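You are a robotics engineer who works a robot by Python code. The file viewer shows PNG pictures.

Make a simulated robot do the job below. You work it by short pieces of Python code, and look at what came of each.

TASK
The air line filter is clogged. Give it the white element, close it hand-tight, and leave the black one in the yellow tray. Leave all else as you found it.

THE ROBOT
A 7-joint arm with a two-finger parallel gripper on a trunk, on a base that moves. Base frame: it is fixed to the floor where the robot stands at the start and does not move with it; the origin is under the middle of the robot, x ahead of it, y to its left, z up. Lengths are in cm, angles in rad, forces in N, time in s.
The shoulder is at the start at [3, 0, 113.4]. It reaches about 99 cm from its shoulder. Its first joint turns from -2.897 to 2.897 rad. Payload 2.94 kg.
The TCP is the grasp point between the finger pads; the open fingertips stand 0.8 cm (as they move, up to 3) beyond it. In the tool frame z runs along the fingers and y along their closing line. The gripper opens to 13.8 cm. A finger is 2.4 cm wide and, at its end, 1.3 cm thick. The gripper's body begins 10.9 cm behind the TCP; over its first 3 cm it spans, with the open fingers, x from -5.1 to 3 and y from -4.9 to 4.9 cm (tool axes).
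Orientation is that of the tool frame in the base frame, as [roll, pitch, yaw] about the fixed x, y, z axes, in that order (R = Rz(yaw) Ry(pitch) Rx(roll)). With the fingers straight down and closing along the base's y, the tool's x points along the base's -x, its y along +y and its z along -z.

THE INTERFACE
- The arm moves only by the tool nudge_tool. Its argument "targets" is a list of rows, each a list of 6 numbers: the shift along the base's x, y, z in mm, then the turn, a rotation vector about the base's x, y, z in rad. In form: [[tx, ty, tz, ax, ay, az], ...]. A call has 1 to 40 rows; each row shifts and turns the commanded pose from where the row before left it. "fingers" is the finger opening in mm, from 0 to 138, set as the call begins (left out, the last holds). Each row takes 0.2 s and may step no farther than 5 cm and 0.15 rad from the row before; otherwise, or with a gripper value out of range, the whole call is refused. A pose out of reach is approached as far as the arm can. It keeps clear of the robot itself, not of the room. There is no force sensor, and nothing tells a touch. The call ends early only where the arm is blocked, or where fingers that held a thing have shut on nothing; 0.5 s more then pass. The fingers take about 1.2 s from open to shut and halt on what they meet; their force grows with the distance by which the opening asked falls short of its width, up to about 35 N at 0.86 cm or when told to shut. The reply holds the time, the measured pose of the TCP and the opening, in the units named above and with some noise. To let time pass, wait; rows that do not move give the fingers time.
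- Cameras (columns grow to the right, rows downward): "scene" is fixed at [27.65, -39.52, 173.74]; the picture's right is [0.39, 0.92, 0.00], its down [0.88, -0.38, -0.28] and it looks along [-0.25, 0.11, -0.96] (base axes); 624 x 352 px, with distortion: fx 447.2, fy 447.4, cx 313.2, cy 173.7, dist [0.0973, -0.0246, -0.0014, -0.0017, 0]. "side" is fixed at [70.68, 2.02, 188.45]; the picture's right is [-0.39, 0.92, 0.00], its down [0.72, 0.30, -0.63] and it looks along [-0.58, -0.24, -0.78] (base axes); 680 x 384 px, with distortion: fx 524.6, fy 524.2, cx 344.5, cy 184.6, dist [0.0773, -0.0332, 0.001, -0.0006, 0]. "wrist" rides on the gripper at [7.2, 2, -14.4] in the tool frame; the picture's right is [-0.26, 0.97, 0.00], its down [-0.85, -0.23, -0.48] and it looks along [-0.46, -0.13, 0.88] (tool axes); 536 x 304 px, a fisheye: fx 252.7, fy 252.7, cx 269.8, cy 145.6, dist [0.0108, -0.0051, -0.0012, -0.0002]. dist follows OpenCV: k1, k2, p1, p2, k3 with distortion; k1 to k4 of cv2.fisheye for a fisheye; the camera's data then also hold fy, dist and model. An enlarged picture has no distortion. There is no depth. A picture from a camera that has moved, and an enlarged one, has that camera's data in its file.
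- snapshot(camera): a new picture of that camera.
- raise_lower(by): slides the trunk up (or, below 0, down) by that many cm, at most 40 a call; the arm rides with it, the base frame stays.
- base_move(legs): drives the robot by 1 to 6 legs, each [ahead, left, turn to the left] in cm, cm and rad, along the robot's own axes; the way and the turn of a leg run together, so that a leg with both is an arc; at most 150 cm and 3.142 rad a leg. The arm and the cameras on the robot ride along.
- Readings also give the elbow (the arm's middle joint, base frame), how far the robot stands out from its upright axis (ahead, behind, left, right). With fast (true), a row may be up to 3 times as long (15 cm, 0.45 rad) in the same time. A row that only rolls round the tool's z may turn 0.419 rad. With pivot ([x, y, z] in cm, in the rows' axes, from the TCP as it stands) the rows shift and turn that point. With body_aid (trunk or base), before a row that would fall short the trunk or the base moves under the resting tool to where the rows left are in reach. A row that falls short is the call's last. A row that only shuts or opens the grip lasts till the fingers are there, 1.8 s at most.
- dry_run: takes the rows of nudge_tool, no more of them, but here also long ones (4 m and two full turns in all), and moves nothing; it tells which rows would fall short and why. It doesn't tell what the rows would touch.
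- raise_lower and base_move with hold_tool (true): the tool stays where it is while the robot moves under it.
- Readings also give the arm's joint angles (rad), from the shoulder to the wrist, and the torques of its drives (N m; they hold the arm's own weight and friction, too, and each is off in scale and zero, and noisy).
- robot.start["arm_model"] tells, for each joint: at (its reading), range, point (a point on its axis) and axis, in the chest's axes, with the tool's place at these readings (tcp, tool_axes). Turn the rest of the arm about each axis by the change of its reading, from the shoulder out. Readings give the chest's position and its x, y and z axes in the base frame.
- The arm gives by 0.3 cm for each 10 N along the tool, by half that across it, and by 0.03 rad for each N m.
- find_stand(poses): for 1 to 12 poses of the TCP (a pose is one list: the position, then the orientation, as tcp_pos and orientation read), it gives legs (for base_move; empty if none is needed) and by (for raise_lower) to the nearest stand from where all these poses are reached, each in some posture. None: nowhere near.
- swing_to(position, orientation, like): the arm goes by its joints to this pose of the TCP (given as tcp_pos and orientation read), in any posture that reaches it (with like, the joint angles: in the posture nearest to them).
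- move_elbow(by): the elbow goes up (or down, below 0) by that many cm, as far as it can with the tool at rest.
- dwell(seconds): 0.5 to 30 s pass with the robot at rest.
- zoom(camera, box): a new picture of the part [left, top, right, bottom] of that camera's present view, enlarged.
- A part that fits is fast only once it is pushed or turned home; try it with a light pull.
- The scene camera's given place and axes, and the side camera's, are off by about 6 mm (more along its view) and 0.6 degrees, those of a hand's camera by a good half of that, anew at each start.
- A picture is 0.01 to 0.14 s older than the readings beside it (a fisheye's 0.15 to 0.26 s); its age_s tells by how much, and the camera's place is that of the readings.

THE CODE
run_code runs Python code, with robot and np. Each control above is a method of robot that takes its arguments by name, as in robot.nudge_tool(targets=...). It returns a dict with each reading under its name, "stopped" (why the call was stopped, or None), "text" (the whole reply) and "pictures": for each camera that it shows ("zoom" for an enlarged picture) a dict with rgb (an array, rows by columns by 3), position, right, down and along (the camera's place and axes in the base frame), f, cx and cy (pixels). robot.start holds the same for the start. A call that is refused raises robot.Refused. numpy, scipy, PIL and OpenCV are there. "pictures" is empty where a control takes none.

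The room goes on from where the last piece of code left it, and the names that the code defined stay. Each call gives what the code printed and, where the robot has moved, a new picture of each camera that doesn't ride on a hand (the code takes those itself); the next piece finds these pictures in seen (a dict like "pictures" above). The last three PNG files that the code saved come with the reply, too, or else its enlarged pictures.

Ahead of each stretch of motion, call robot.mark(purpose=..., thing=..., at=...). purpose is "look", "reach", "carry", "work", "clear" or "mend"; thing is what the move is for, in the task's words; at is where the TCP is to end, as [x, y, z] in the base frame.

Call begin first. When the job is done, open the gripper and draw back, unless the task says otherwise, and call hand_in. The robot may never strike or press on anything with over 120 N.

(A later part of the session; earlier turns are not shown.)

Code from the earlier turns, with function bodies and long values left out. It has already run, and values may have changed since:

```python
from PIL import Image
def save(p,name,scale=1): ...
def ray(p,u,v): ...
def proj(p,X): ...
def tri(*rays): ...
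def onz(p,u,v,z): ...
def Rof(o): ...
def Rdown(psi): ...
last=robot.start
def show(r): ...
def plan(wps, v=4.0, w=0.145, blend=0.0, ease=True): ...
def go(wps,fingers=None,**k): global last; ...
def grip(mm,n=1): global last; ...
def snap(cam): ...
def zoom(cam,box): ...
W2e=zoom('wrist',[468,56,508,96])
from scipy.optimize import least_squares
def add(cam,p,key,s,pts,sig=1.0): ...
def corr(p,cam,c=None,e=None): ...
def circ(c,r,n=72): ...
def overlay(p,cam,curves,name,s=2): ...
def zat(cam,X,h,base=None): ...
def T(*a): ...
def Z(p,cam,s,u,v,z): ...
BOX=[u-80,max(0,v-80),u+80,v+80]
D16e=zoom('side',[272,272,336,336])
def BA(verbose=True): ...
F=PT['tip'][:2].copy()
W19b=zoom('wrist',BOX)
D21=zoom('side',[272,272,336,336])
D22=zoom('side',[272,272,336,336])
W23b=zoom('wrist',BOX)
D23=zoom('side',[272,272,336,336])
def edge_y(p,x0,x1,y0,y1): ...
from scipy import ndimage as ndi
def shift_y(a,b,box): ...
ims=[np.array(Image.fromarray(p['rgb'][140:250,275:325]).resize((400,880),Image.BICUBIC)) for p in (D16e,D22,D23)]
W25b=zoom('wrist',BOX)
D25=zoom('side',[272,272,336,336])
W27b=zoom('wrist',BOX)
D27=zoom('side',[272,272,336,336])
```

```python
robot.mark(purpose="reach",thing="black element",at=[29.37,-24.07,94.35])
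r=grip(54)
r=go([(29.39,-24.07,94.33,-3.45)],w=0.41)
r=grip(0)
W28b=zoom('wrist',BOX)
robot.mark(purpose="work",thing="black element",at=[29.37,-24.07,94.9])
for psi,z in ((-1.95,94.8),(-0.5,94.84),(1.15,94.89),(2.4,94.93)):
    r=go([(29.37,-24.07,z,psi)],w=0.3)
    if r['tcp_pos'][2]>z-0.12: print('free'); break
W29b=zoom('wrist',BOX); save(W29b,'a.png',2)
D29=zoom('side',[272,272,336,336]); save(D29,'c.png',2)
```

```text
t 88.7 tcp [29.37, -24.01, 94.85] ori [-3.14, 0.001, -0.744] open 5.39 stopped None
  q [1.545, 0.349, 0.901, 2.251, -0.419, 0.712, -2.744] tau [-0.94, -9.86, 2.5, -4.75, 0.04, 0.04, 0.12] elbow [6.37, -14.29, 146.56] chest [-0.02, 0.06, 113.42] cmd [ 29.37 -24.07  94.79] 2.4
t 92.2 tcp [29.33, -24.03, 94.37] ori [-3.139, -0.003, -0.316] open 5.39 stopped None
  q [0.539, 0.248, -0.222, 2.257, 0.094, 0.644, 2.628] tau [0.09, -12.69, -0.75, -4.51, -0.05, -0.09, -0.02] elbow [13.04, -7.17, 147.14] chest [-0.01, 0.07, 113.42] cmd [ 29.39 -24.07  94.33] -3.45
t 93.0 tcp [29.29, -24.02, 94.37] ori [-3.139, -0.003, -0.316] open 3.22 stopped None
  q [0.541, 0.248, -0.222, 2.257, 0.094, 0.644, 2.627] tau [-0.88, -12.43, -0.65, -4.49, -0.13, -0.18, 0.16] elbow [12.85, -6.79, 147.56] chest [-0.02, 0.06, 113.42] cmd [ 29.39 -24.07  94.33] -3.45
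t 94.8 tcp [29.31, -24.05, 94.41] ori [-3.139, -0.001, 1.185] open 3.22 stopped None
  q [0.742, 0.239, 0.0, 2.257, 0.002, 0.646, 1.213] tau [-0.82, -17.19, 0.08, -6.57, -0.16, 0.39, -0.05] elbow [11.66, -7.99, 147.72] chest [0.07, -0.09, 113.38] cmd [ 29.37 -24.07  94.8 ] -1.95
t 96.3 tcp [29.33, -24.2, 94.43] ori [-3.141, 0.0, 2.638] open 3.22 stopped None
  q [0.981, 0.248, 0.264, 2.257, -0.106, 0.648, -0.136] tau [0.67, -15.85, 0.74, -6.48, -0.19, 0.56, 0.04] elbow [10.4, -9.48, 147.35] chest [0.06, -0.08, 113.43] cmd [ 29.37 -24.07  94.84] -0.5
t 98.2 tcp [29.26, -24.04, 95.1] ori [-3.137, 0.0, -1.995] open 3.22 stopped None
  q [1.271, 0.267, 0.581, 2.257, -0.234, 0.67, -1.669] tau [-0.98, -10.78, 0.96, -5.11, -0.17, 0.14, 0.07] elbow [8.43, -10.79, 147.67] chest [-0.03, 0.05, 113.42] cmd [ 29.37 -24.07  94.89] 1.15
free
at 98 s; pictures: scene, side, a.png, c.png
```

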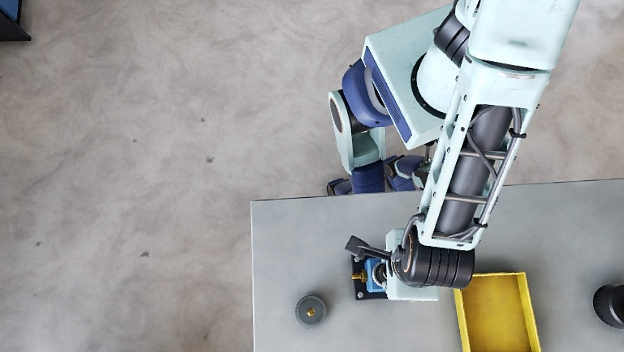

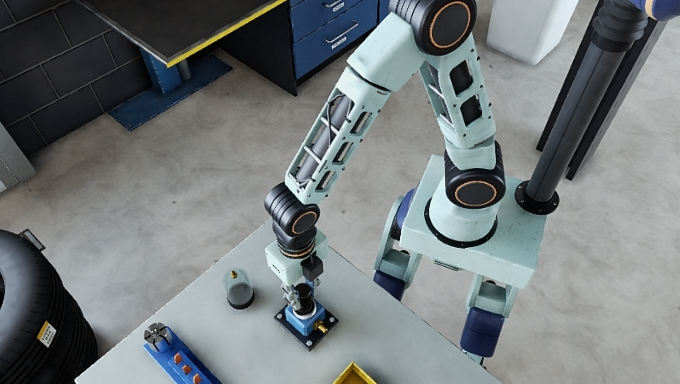

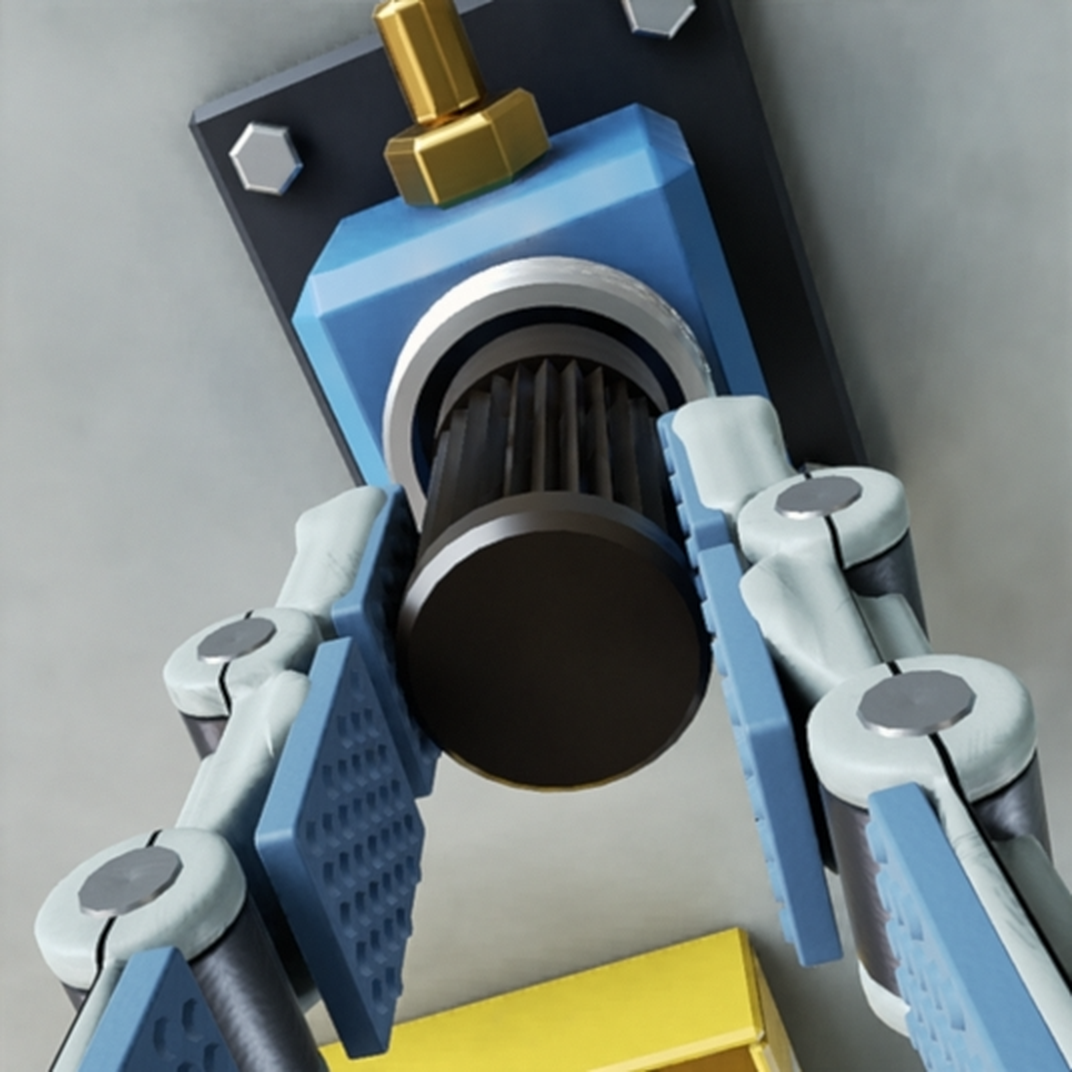

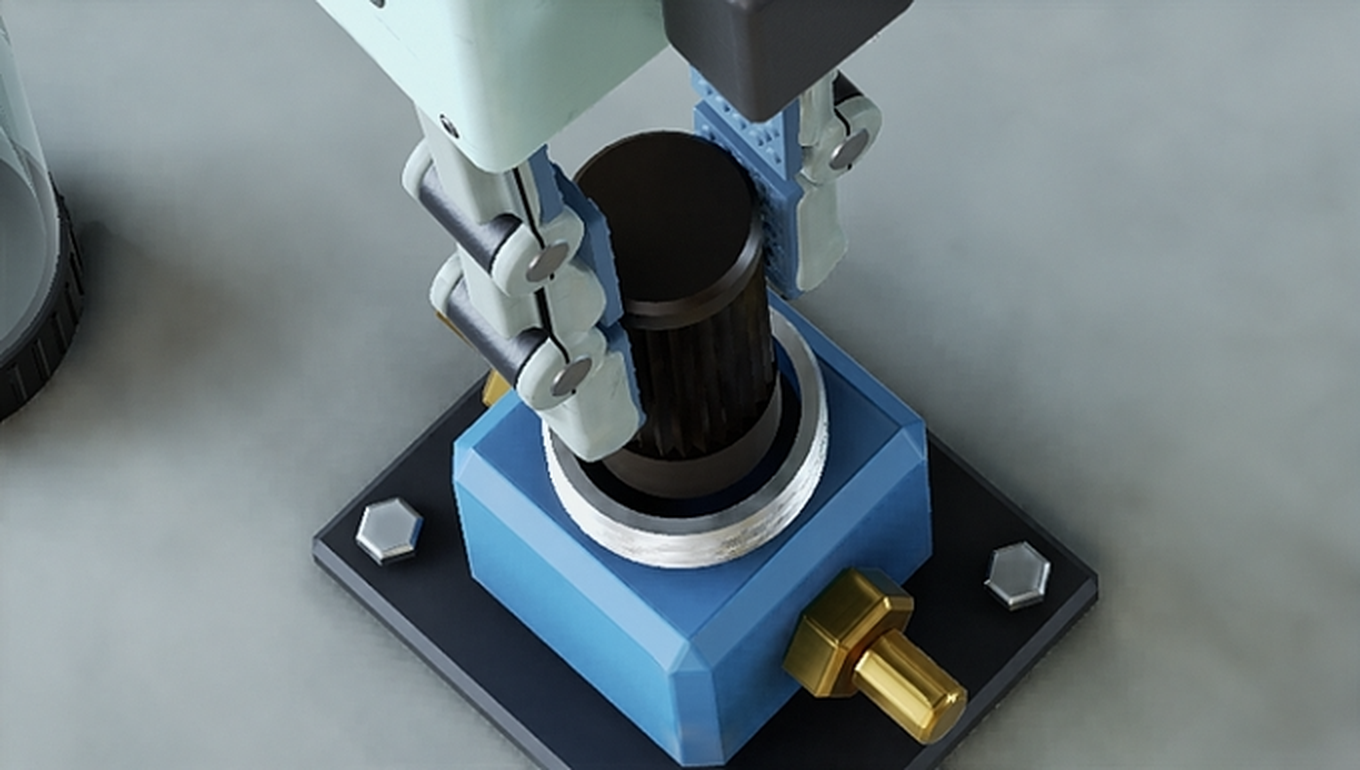

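```python
robot.mark(purpose="carry",thing="black element",at=[44.8,-7.8,88.8])
r=go([(29.37,-24.07,104,1.15),(44.8,-7.8,99,1.15),(44.8,-7.8,90.3,1.15)],v=3.2,blend=2.5)
W30=snap('wrist'); save(W30,'w.png',2)
D30=zoom('side',[272,272,336,336]); save(D30,'c.png',2)
W30e=zat('wrist',[65,-8.6,85.5],35,W30); save(W30e,'a.png',2)
W30b=zoom('wrist',BOX)
S30=zoom('scene',[355,243,420,303])
```

```text
t 101.4 tcp [44.56, -7.69, 90.34] ori [-3.138, 0.0, -1.998] open 3.22 stopped None
  q [0.689, 0.546, 0.609, 2.058, -0.496, 0.681, -0.899] tau [-1.19, -14.32, 2.85, -4.65, -0.07, -0.11, 0.11] elbow [20.4, -12.0, 142.73] chest [-0.05, 0.06, 113.39] cmd [44.8 -7.8 90.3] 1.15
at 101 s; pictures: scene, side, w.png, c.png, a.png
```

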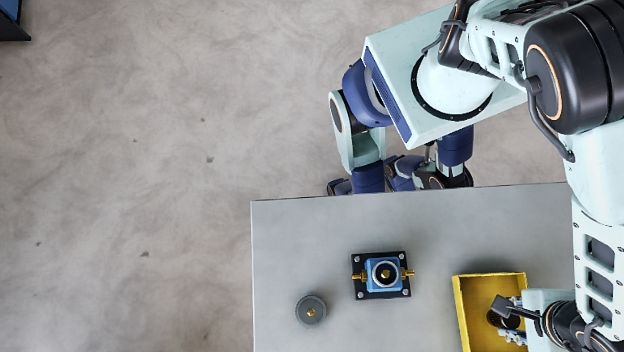

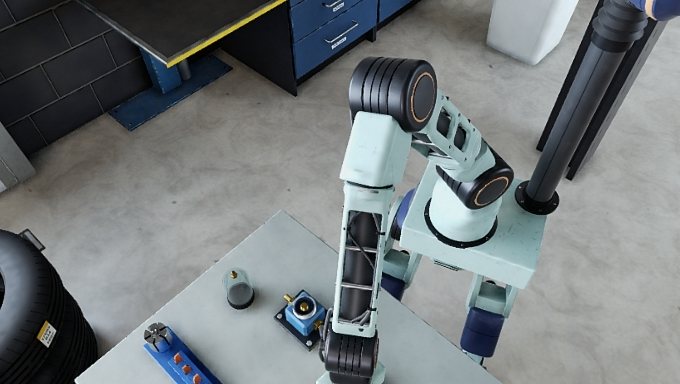

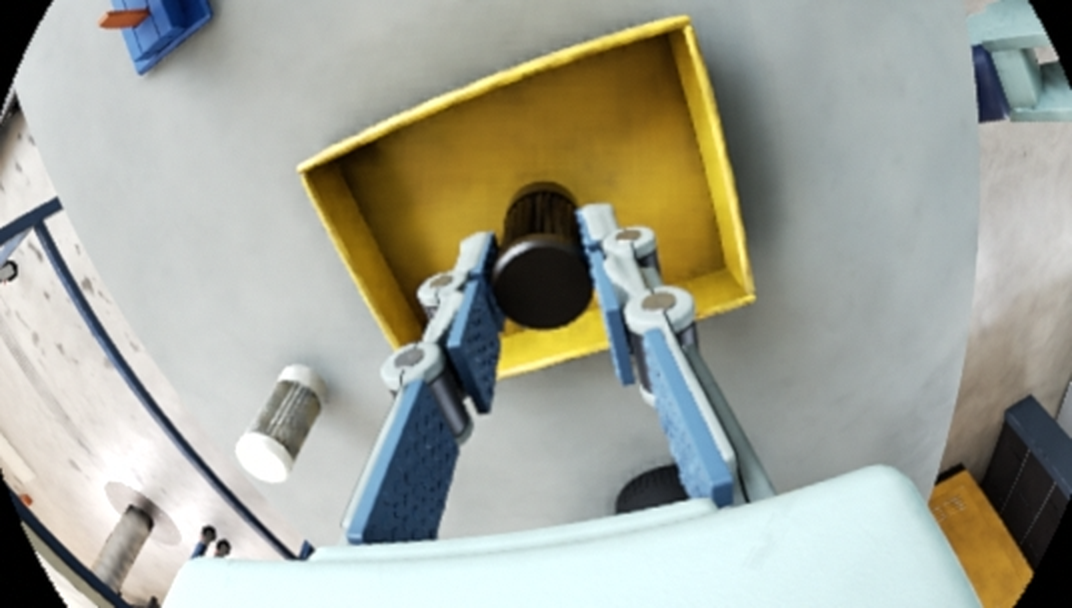

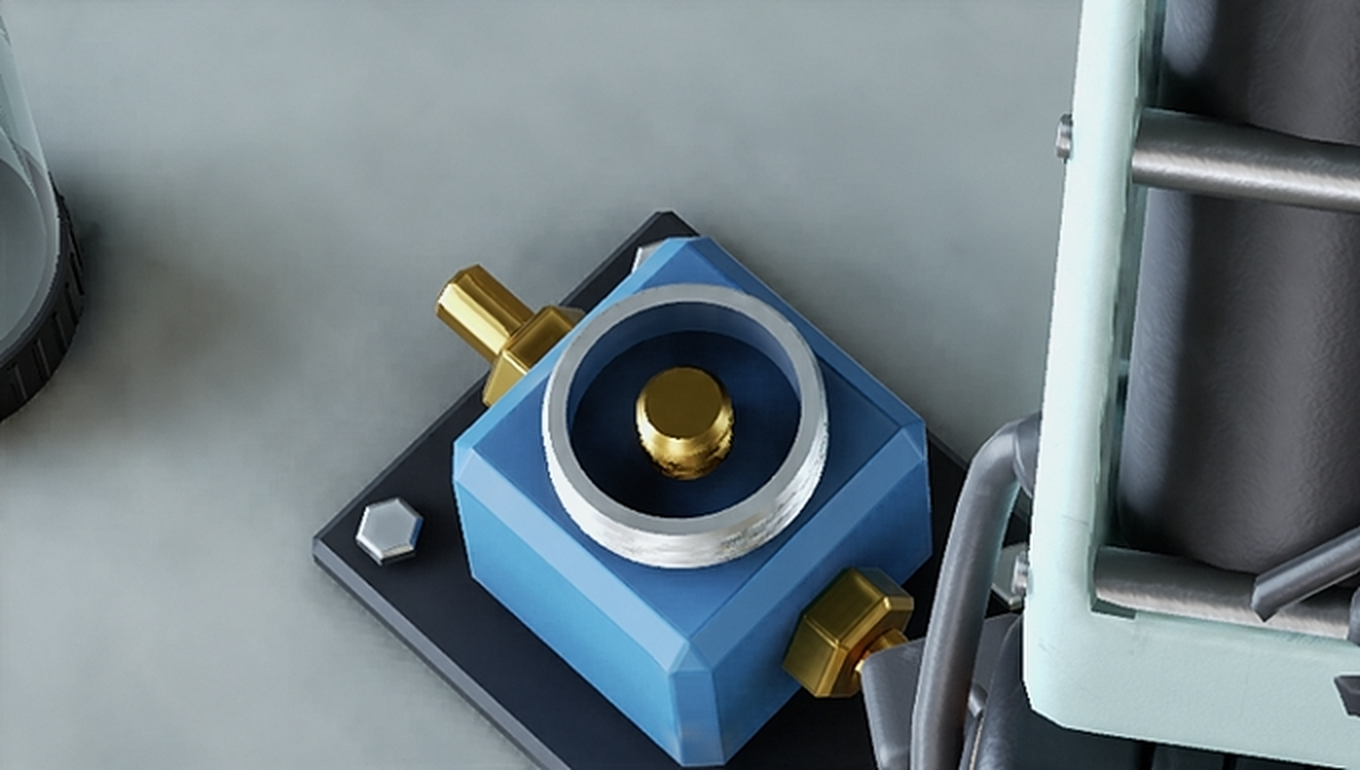

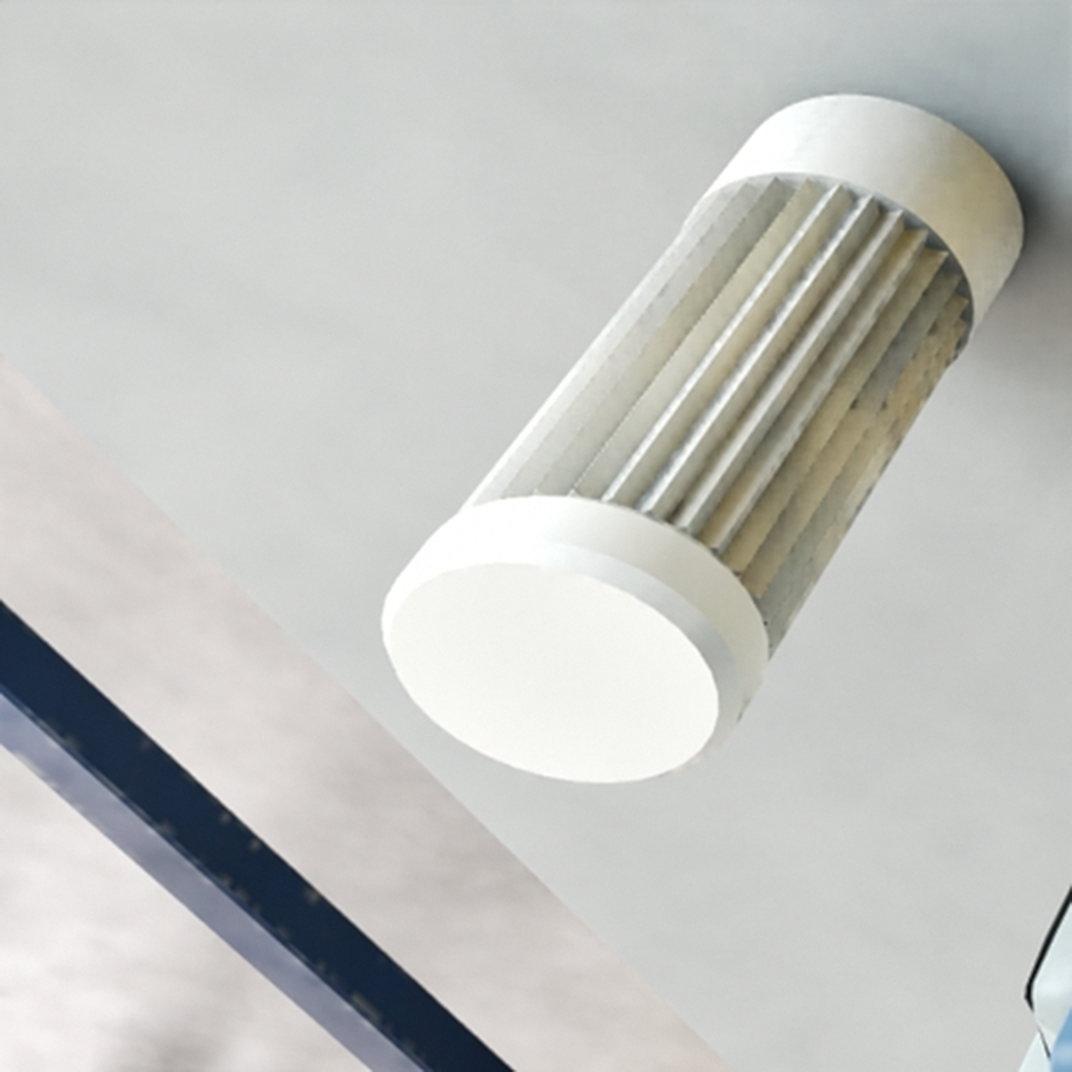

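```python
print('white top',T((W30e,'wrist',2,552,671),(W2e,'wrist',2,717,596)),Z(W30e,'wrist',2,552,671,88.9))
robot.mark(purpose="carry",thing="black element",at=[44.8,-7.8,88.7])
r=go([(44.8,-7.8,88.65,1.15)],v=0.6)
W31=snap('wrist'); W31e=zat('wrist',[65,-8.6,85.5],35,W31); save(W31e,'a.png',2)
W31b=zoom('wrist',BOX); save(W31b,'b.png',2)
```

```text
white top (array([66.248, -7.933, 86.666]), [0.16, 0.16]) [63.075 -8.468 88.9  ]
t 102.6 tcp [44.71, -7.85, 88.79] ori [-3.14, 0.0, -2.0] open 3.22 stopped None
  q [0.667, 0.578, 0.581, 2.058, -0.522, 0.649, -0.876] tau [-0.29, -13.75, 2.83, -3.88, 0.06, 0.0, -0.06] elbow [21.35, -12.16, 141.88] chest [-0.06, 0.05, 113.4] cmd [44.8  -7.8  88.65] 1.15
at 103 s; pictures: scene, side, a.png, b.png
```

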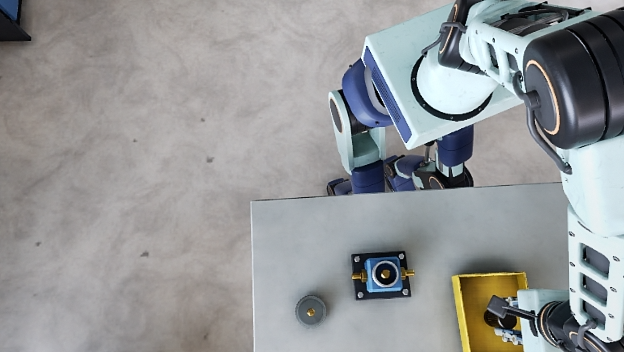

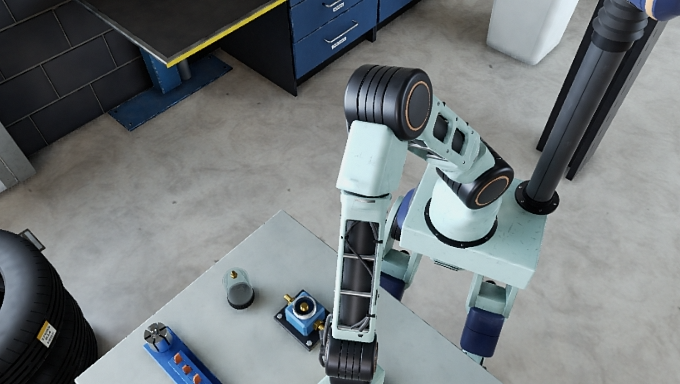

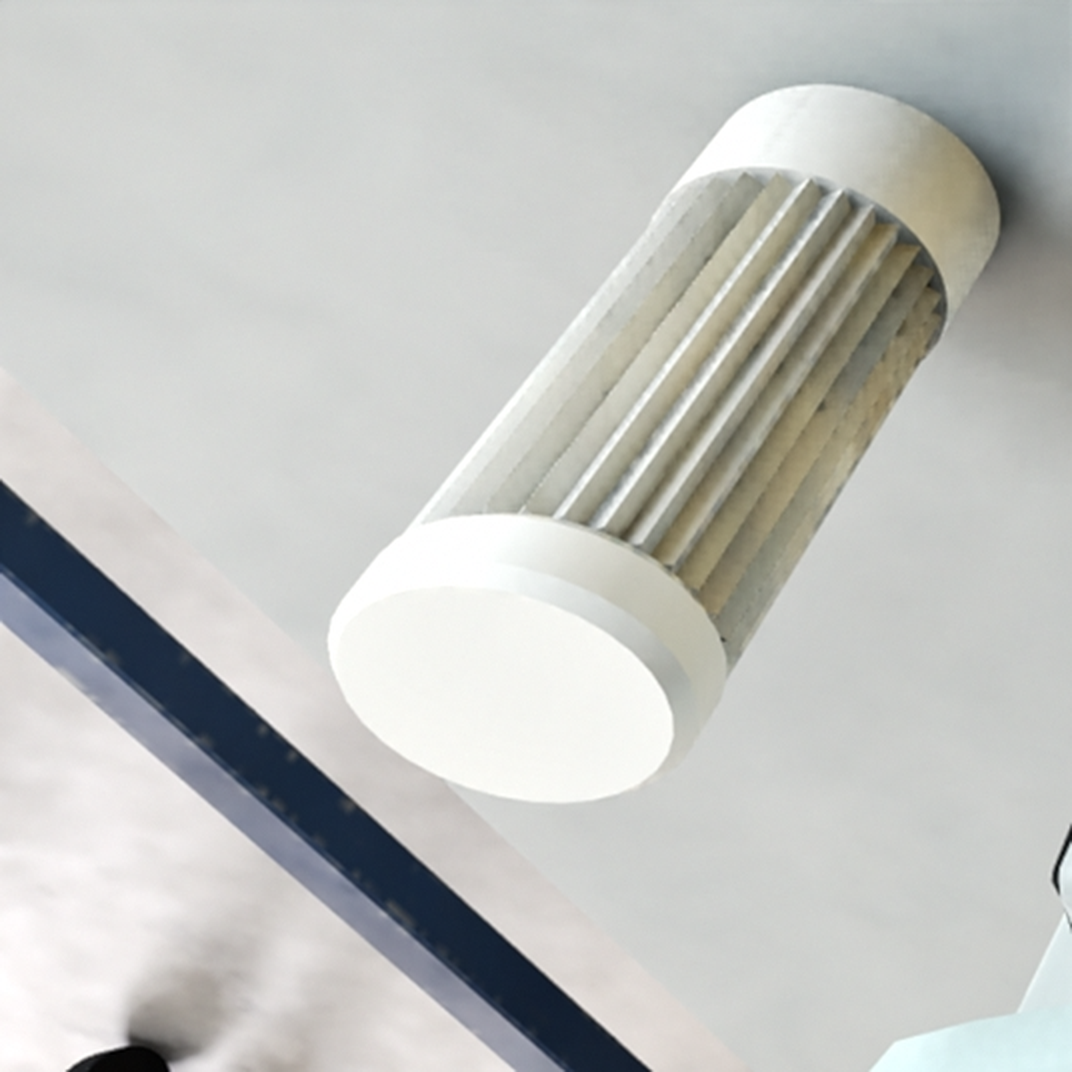

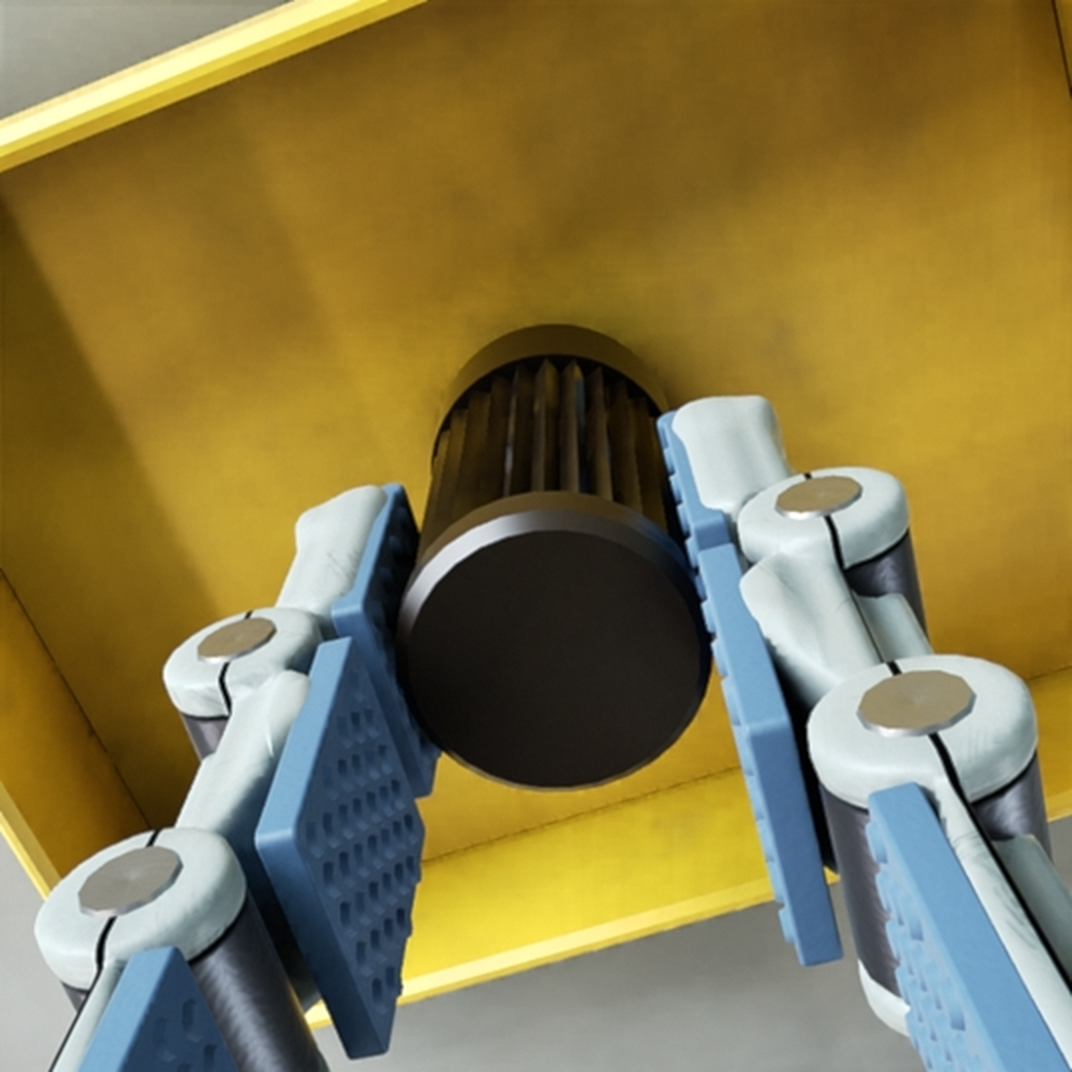

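```python
robot.mark(purpose="clear",thing="black element",at=[44.8,-7.8,96])
r=grip(62)
W32b=zoom('wrist',BOX); save(W32b,'b.png',1)
robot.mark(purpose="reach",thing="white element",at=[63.1,-8.5,88.4])
r=go([(44.8,-7.8,96.5,1.3),(63.1,-8.5,96.5,1.75),(63.1,-8.5,93.5,1.8)],v=3.5,blend=3)
W33=snap('wrist'); save(W33,'w.png',2)
W33b=zoom('wrist',BOX); save(W33b,'a.png',2)
```

```text
t 103.4 tcp [44.6, -7.67, 88.63] ori [-3.14, 0.0, -2.0] open 6.16 stopped None
  q [0.665, 0.579, 0.579, 2.059, -0.524, 0.648, -0.874] tau [-0.59, -15.97, 3.21, -4.28, 0.05, -0.06, 0.04] elbow [21.35, -12.16, 141.88] chest [-0.04, 0.05, 113.39] cmd [44.8  -7.8  88.65] 1.15
t 105.8 tcp [63.1, -8.56, 93.67] ori [-3.139, 0.002, -1.35] open 6.16 stopped None
  q [0.541, 0.939, 0.719, 1.272, -0.618, 1.15, -1.574] tau [-0.16, -22.72, 5.84, -5.0, 0.02, -0.08, 0.05] elbow [30.53, -13.78, 132.68] chest [-0.04, 0.05, 113.37] cmd [63.1 -8.5 93.5] 1.8
at 106 s; pictures: scene, side, b.png, w.png, a.png
```

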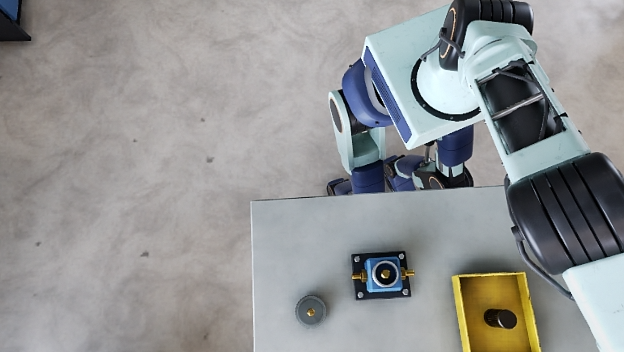

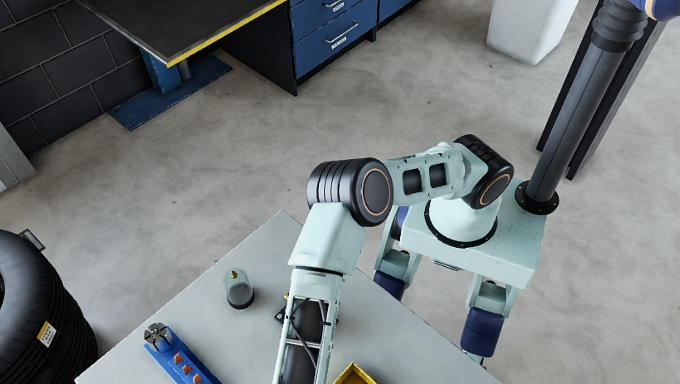

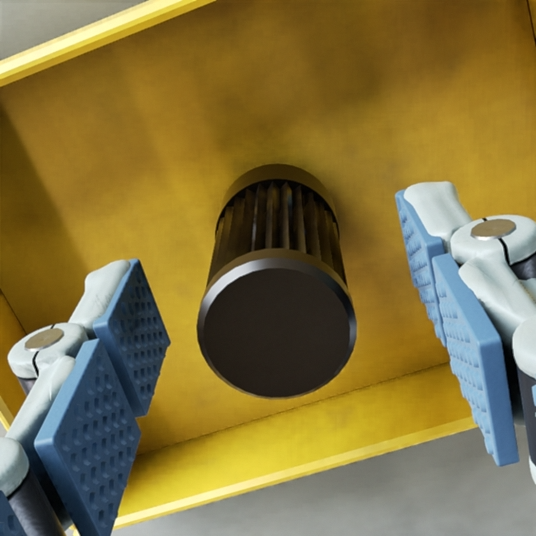

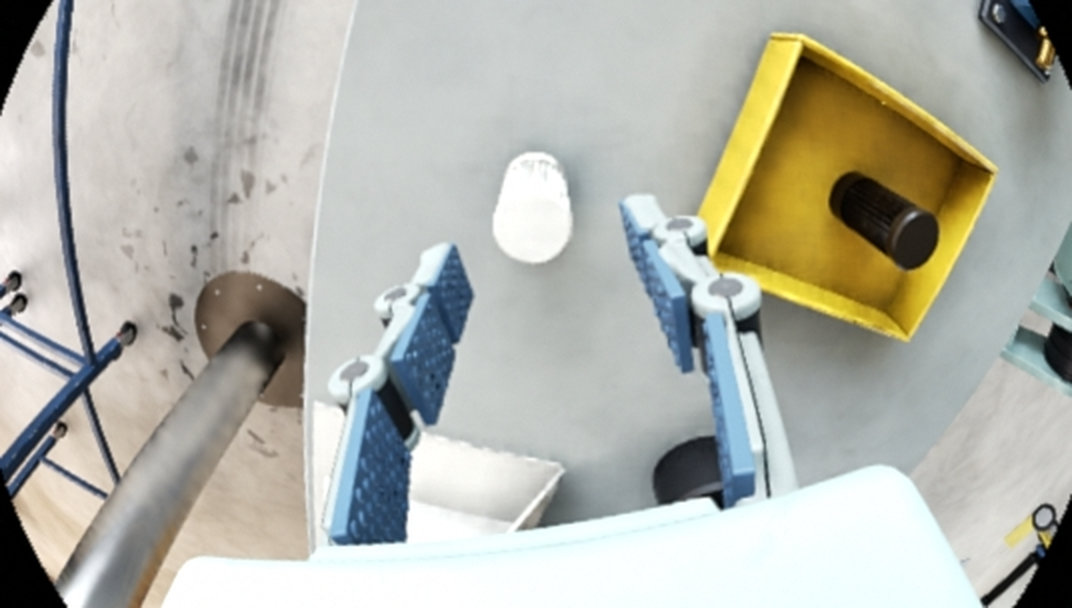

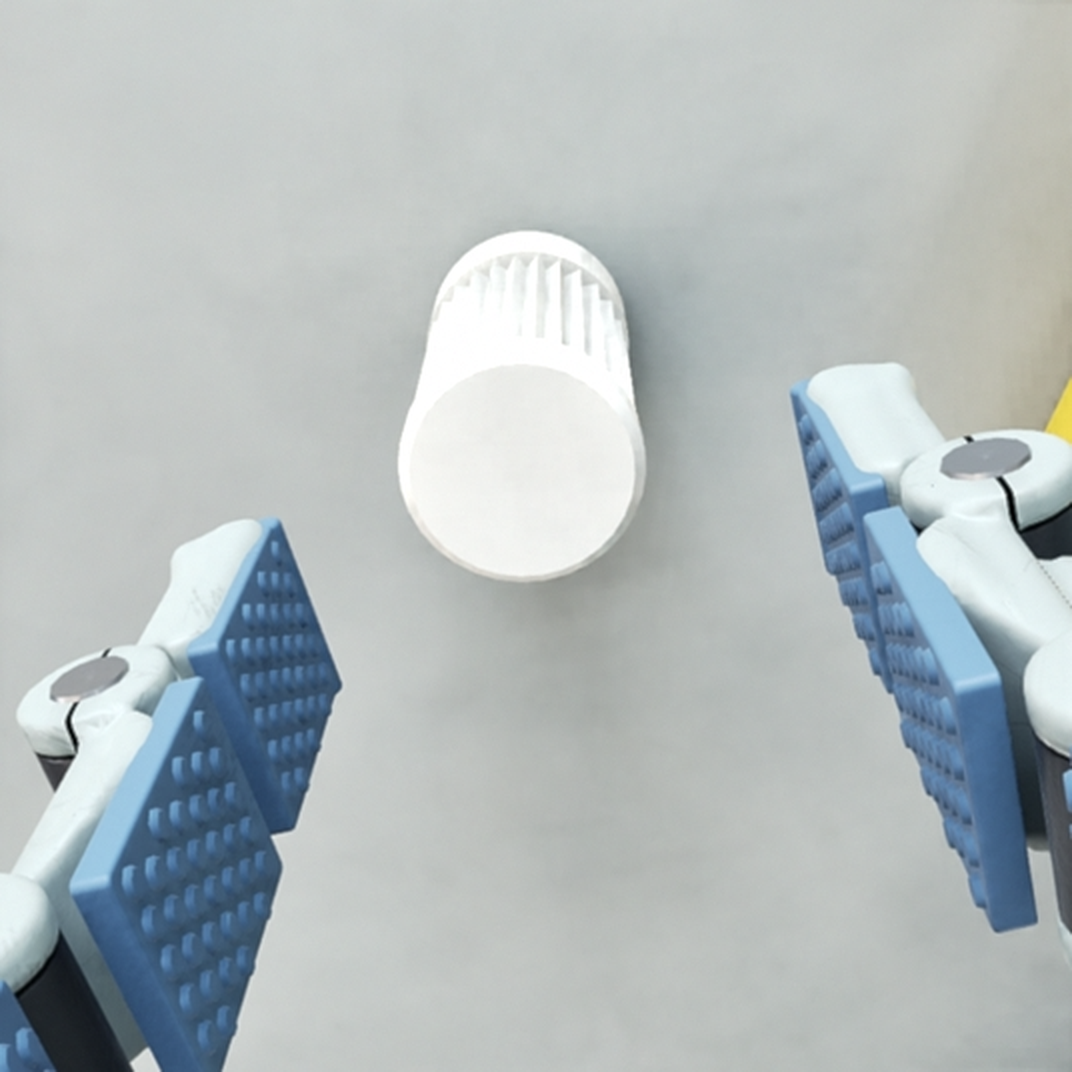

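```python
print('white top',T((W30e,'wrist',2,552,671),(W31e,'wrist',2,502,694),(W33b,'wrist',2,522,470)))
for z in (88.6,88.9,89.2): print(Z(W33b,'wrist',2,522,470,z))
print('black on stud',Z(W19b,'wrist',2,551,667,94.55))
print('pole',Z(W33,'wrist',2,255,340,0))
def fitcirc(p,cam,s,pts,x0,r=None,z=None):
    q=corr(p,cam); R=[ray(q,(u+.5)/s-.5,(v+.5)/s-.5) for u,v in pts]
    def f(x):
        zz=x[2] if z is None else z; rr=r if z is None else x[2]
        return [np.linalg.norm((o+d*(zz-o[2])/d[2])[:2]-x[:2])-rr for o,d in R]
    return least_squares(f,x0).x
cb=fitcirc(W19b,'wrist',2,[(407,668),(696,668),(551,540),(553,796)],[29,-24,1.5],z=94.55); print(cb)
print(fitcirc(W33b,'wrist',2,[(410,470),(635,470),(522,364),(522,577)],[63,-8,89],r=cb[2]))
```

```text
white top (array([63.565, -8.54 , 88.668]), [0.18, 0.13, 0.14])
[63.567 -8.66  88.6  ]
[63.555 -8.775 88.9  ]
[63.543 -8.89  89.2  ]
black on stud [ 29.305 -24.054  94.55 ]
pole [149.761  54.487   0.   ]
[ 29.371 -24.092   1.483]
[63.557 -8.665 88.767]
at 106 s; pictures: none, as the robot has not moved
```

```python
robot.mark(purpose="reach",thing="white element",at=[63.56,-8.67,88.25])
r=go([(63.58,-8.64,88.2,1.8)],v=2)
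W34b=zoom('wrist',BOX)
def axispt(d):
    return np.array(last['tcp_pos'])+Rof(last['orientation']).apply([0,0,d])
overlay(W34b,'wrist',[circ(axispt(last['tcp_pos'][2]-88.75),1.483),circ(axispt(last['tcp_pos'][2]-82.05),1.66)],'a.png')
```

```text
t 107.0 tcp [63.59, -8.45, 88.22] ori [-3.141, 0.002, -1.351] open 6.16 stopped None
  q [0.517, 1.019, 0.674, 1.274, -0.651, 1.065, -1.559] tau [-0.8, -23.21, 5.75, -5.0, 0.02, -0.13, 0.07] elbow [31.88, -14.27, 130.08] chest [-0.03, 0.05, 113.37] cmd [63.58 -8.64 88.2 ] 1.8
at 107 s; pictures: scene, side, a.png
```

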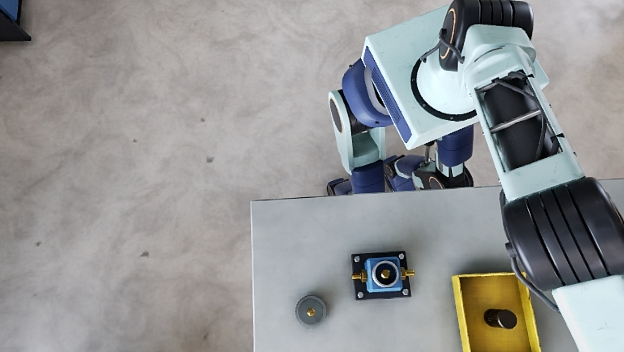

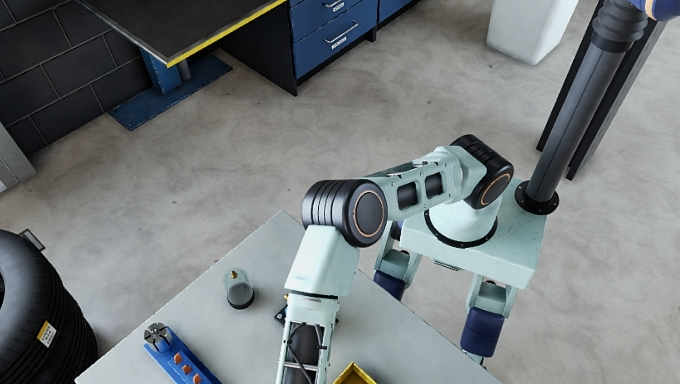

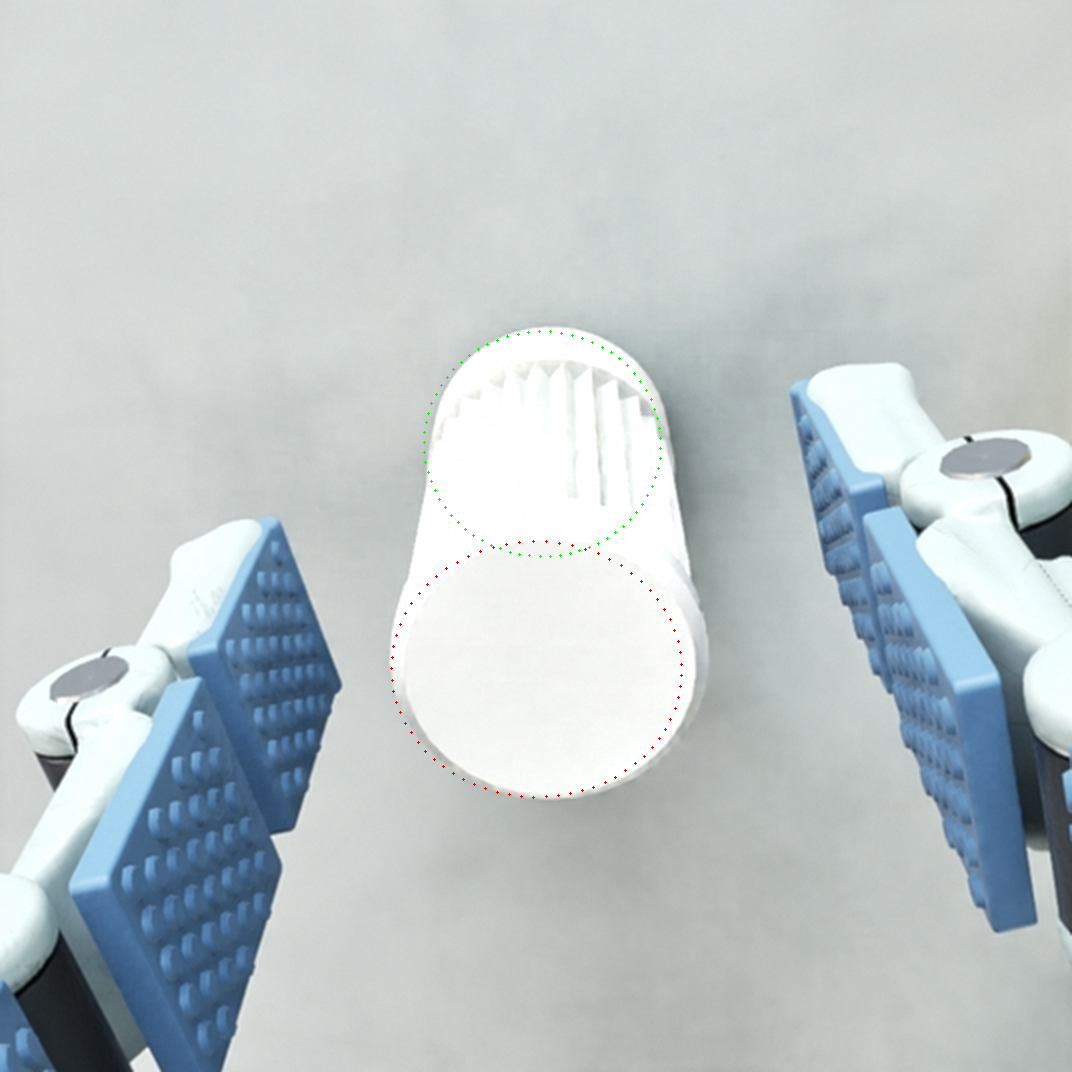

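```python
r=grip(0)
W35b=zoom('wrist',BOX); save(W35b,'b.png',1)
robot.mark(purpose="carry",thing="white element",at=[29.37,-24.08,94.4])
r=go([(63.58,-8.64,99.5,1.85),(29.37,-24.08,100.5,2.35),(29.37,-24.08,96.1,2.4)],v=3.8,blend=3.5)
W36b=zoom('wrist',BOX); save(W36b,'a.png',2)
D36=zoom('side',[272,272,336,336]); 
zb=last['tcp_pos'][2]-6.17
overlay(D36,'side',[circ([*F,zb],1.66),circ([*F,zb+6.5],1.66)],'c.png')
```

```text
t 108.0 tcp [63.59, -8.46, 88.22] ori [-3.14, 0.002, -1.351] open 3.21 stopped None
  q [0.517, 1.019, 0.674, 1.274, -0.651, 1.063, -1.559] tau [-0.72, -23.16, 5.97, -4.95, 0.04, -0.02, 0.03] elbow [31.88, -14.27, 130.08] chest [-0.04, 0.05, 113.37] cmd [63.58 -8.64 88.2 ] 1.8
t 111.5 tcp [29.49, -24.08, 96.36] ori [-3.14, 0.004, -0.753] open 3.21 stopped None
  q [1.702, 0.396, 1.1, 2.232, -0.503, 0.792, -2.656] tau [-0.84, -9.68, 3.6, -4.55, -0.05, -0.1, 0.11] elbow [4.13, -15.47, 146.07] chest [-0.05, 0.06, 113.41] cmd [ 29.37 -24.08  96.1 ] 2.4
at 111 s; pictures: scene, side, b.png, a.png, c.png
```

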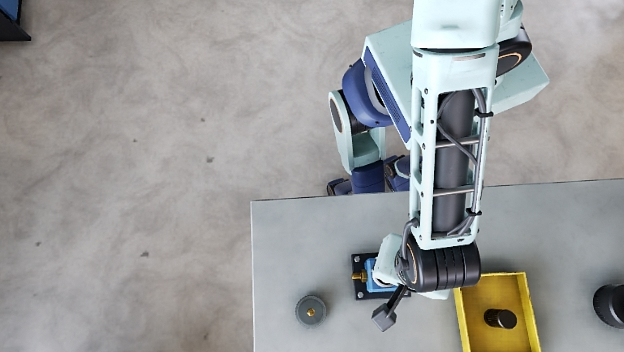

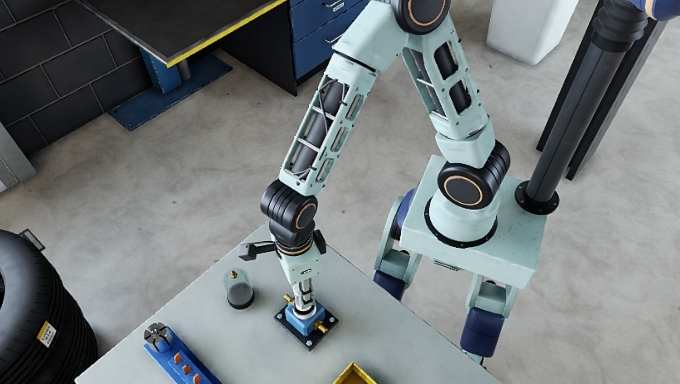

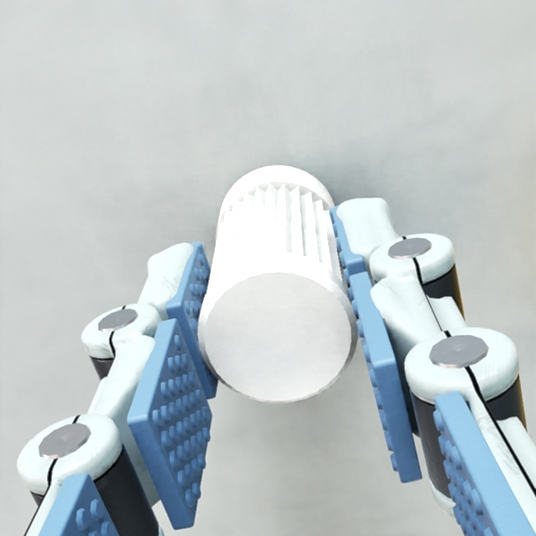

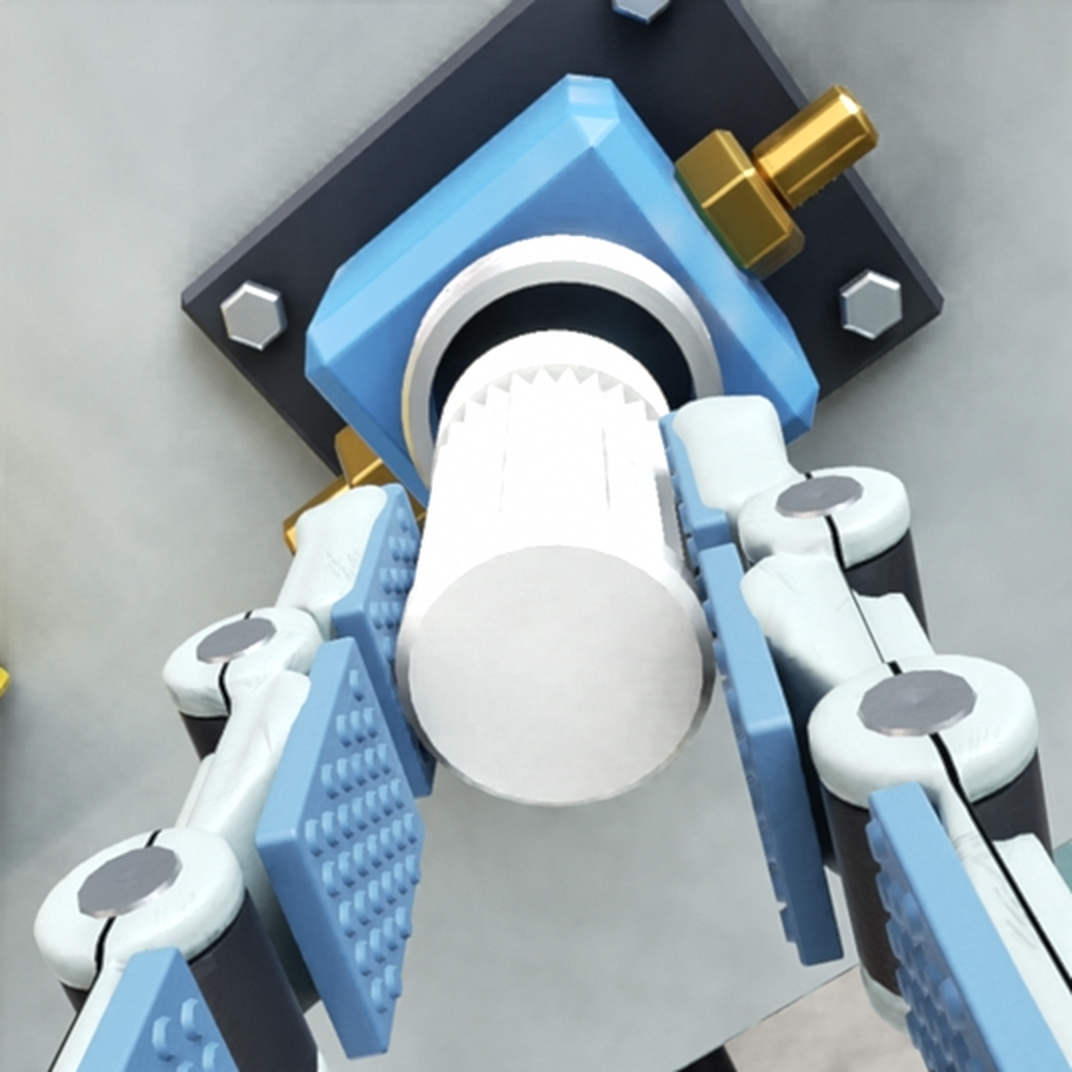

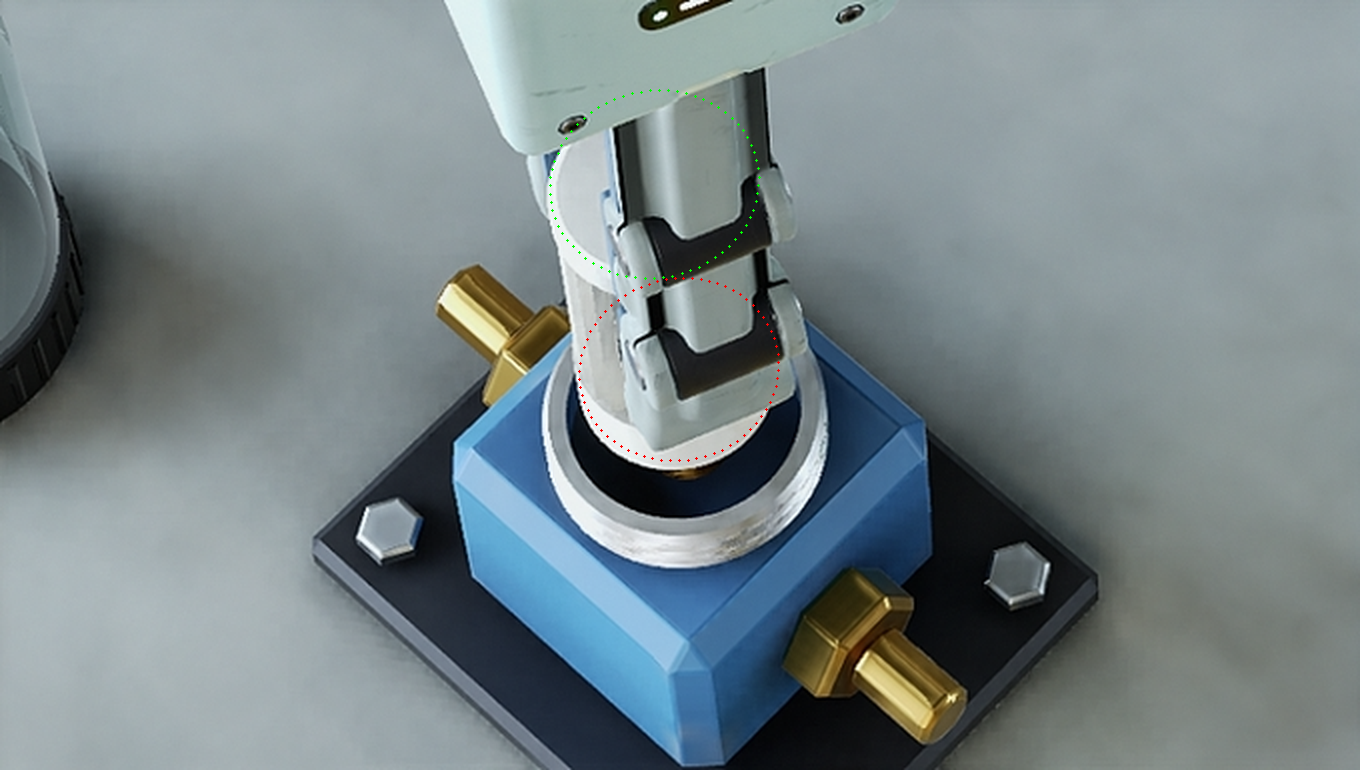

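```python
def rel(p,b4,b1,top,ztop):
    a=(Z(p,'wrist',2,*b4,83.17)+Z(p,'wrist',2,*b1,83.17))/2; t=Z(p,'wrist',2,*top,ztop); return (t-a)[:2],a[:2]
print(rel(W23b,(226,359),(889,343),(556,666),94.08+0.5))
print(rel(W25b,(229,362),(888,327),(556,662),94.32+0.5))
print(rel(W27b,(227,354),(885,319),(554,659),94.37+0.5))
print(rel(W36b,(253,315),(871,304),(556,674),96.36+0.5))
print('side',fitcirc(D36,'side',2,[(577,390),(604,444),(640,465),(678,471),(720,462),(760,432)],[29,-24,1.66],z=96.3-6.2))
print('side black',fitcirc(D29,'side',2,[(607,466),(640,491),(685,498),(730,486),(765,458),(781,412)],[29,-24,1.66],z=95.05-6.2))
```

```text
(array([ 0.075, -0.047]), array([ 29.2  , -24.067]))
(array([ 0.053, -0.085]), array([ 29.258, -24.131]))
(array([ 0.021, -0.061]), array([ 29.271, -24.149]))
(array([0.111, 0.05 ]), array([ 29.313, -24.254]))
side [ 29.421 -24.048   1.723]
side black [ 29.414 -24.04    1.632]
at 111 s; pictures: none, as the robot has not moved
```

```python
robot.mark(purpose="carry",thing="white element",at=[29.37,-24.08,94.4])
r=go([(29.33,-24.12,94.15,2.4)],v=0.5)
W37b=zoom('wrist',BOX); save(W37b,'a.png',2)
D37=zoom('side',[272,272,336,336]); save(D37,'c.png',2)
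```

```text
t 112.8 tcp [29.38, -24.0, 94.33] ori [-3.139, -0.002, -0.744] open 3.21 stopped None
  q [1.656, 0.431, 1.044, 2.257, -0.564, 0.737, -2.616] tau [0.4, -9.27, 3.87, -4.56, 0.11, 0.03, 0.02] elbow [4.45, -16.83, 145.27] chest [-0.01, 0.05, 113.41] cmd [ 29.33 -24.12  94.15] 2.4
at 113 s; pictures: scene, side, a.png, c.png
```

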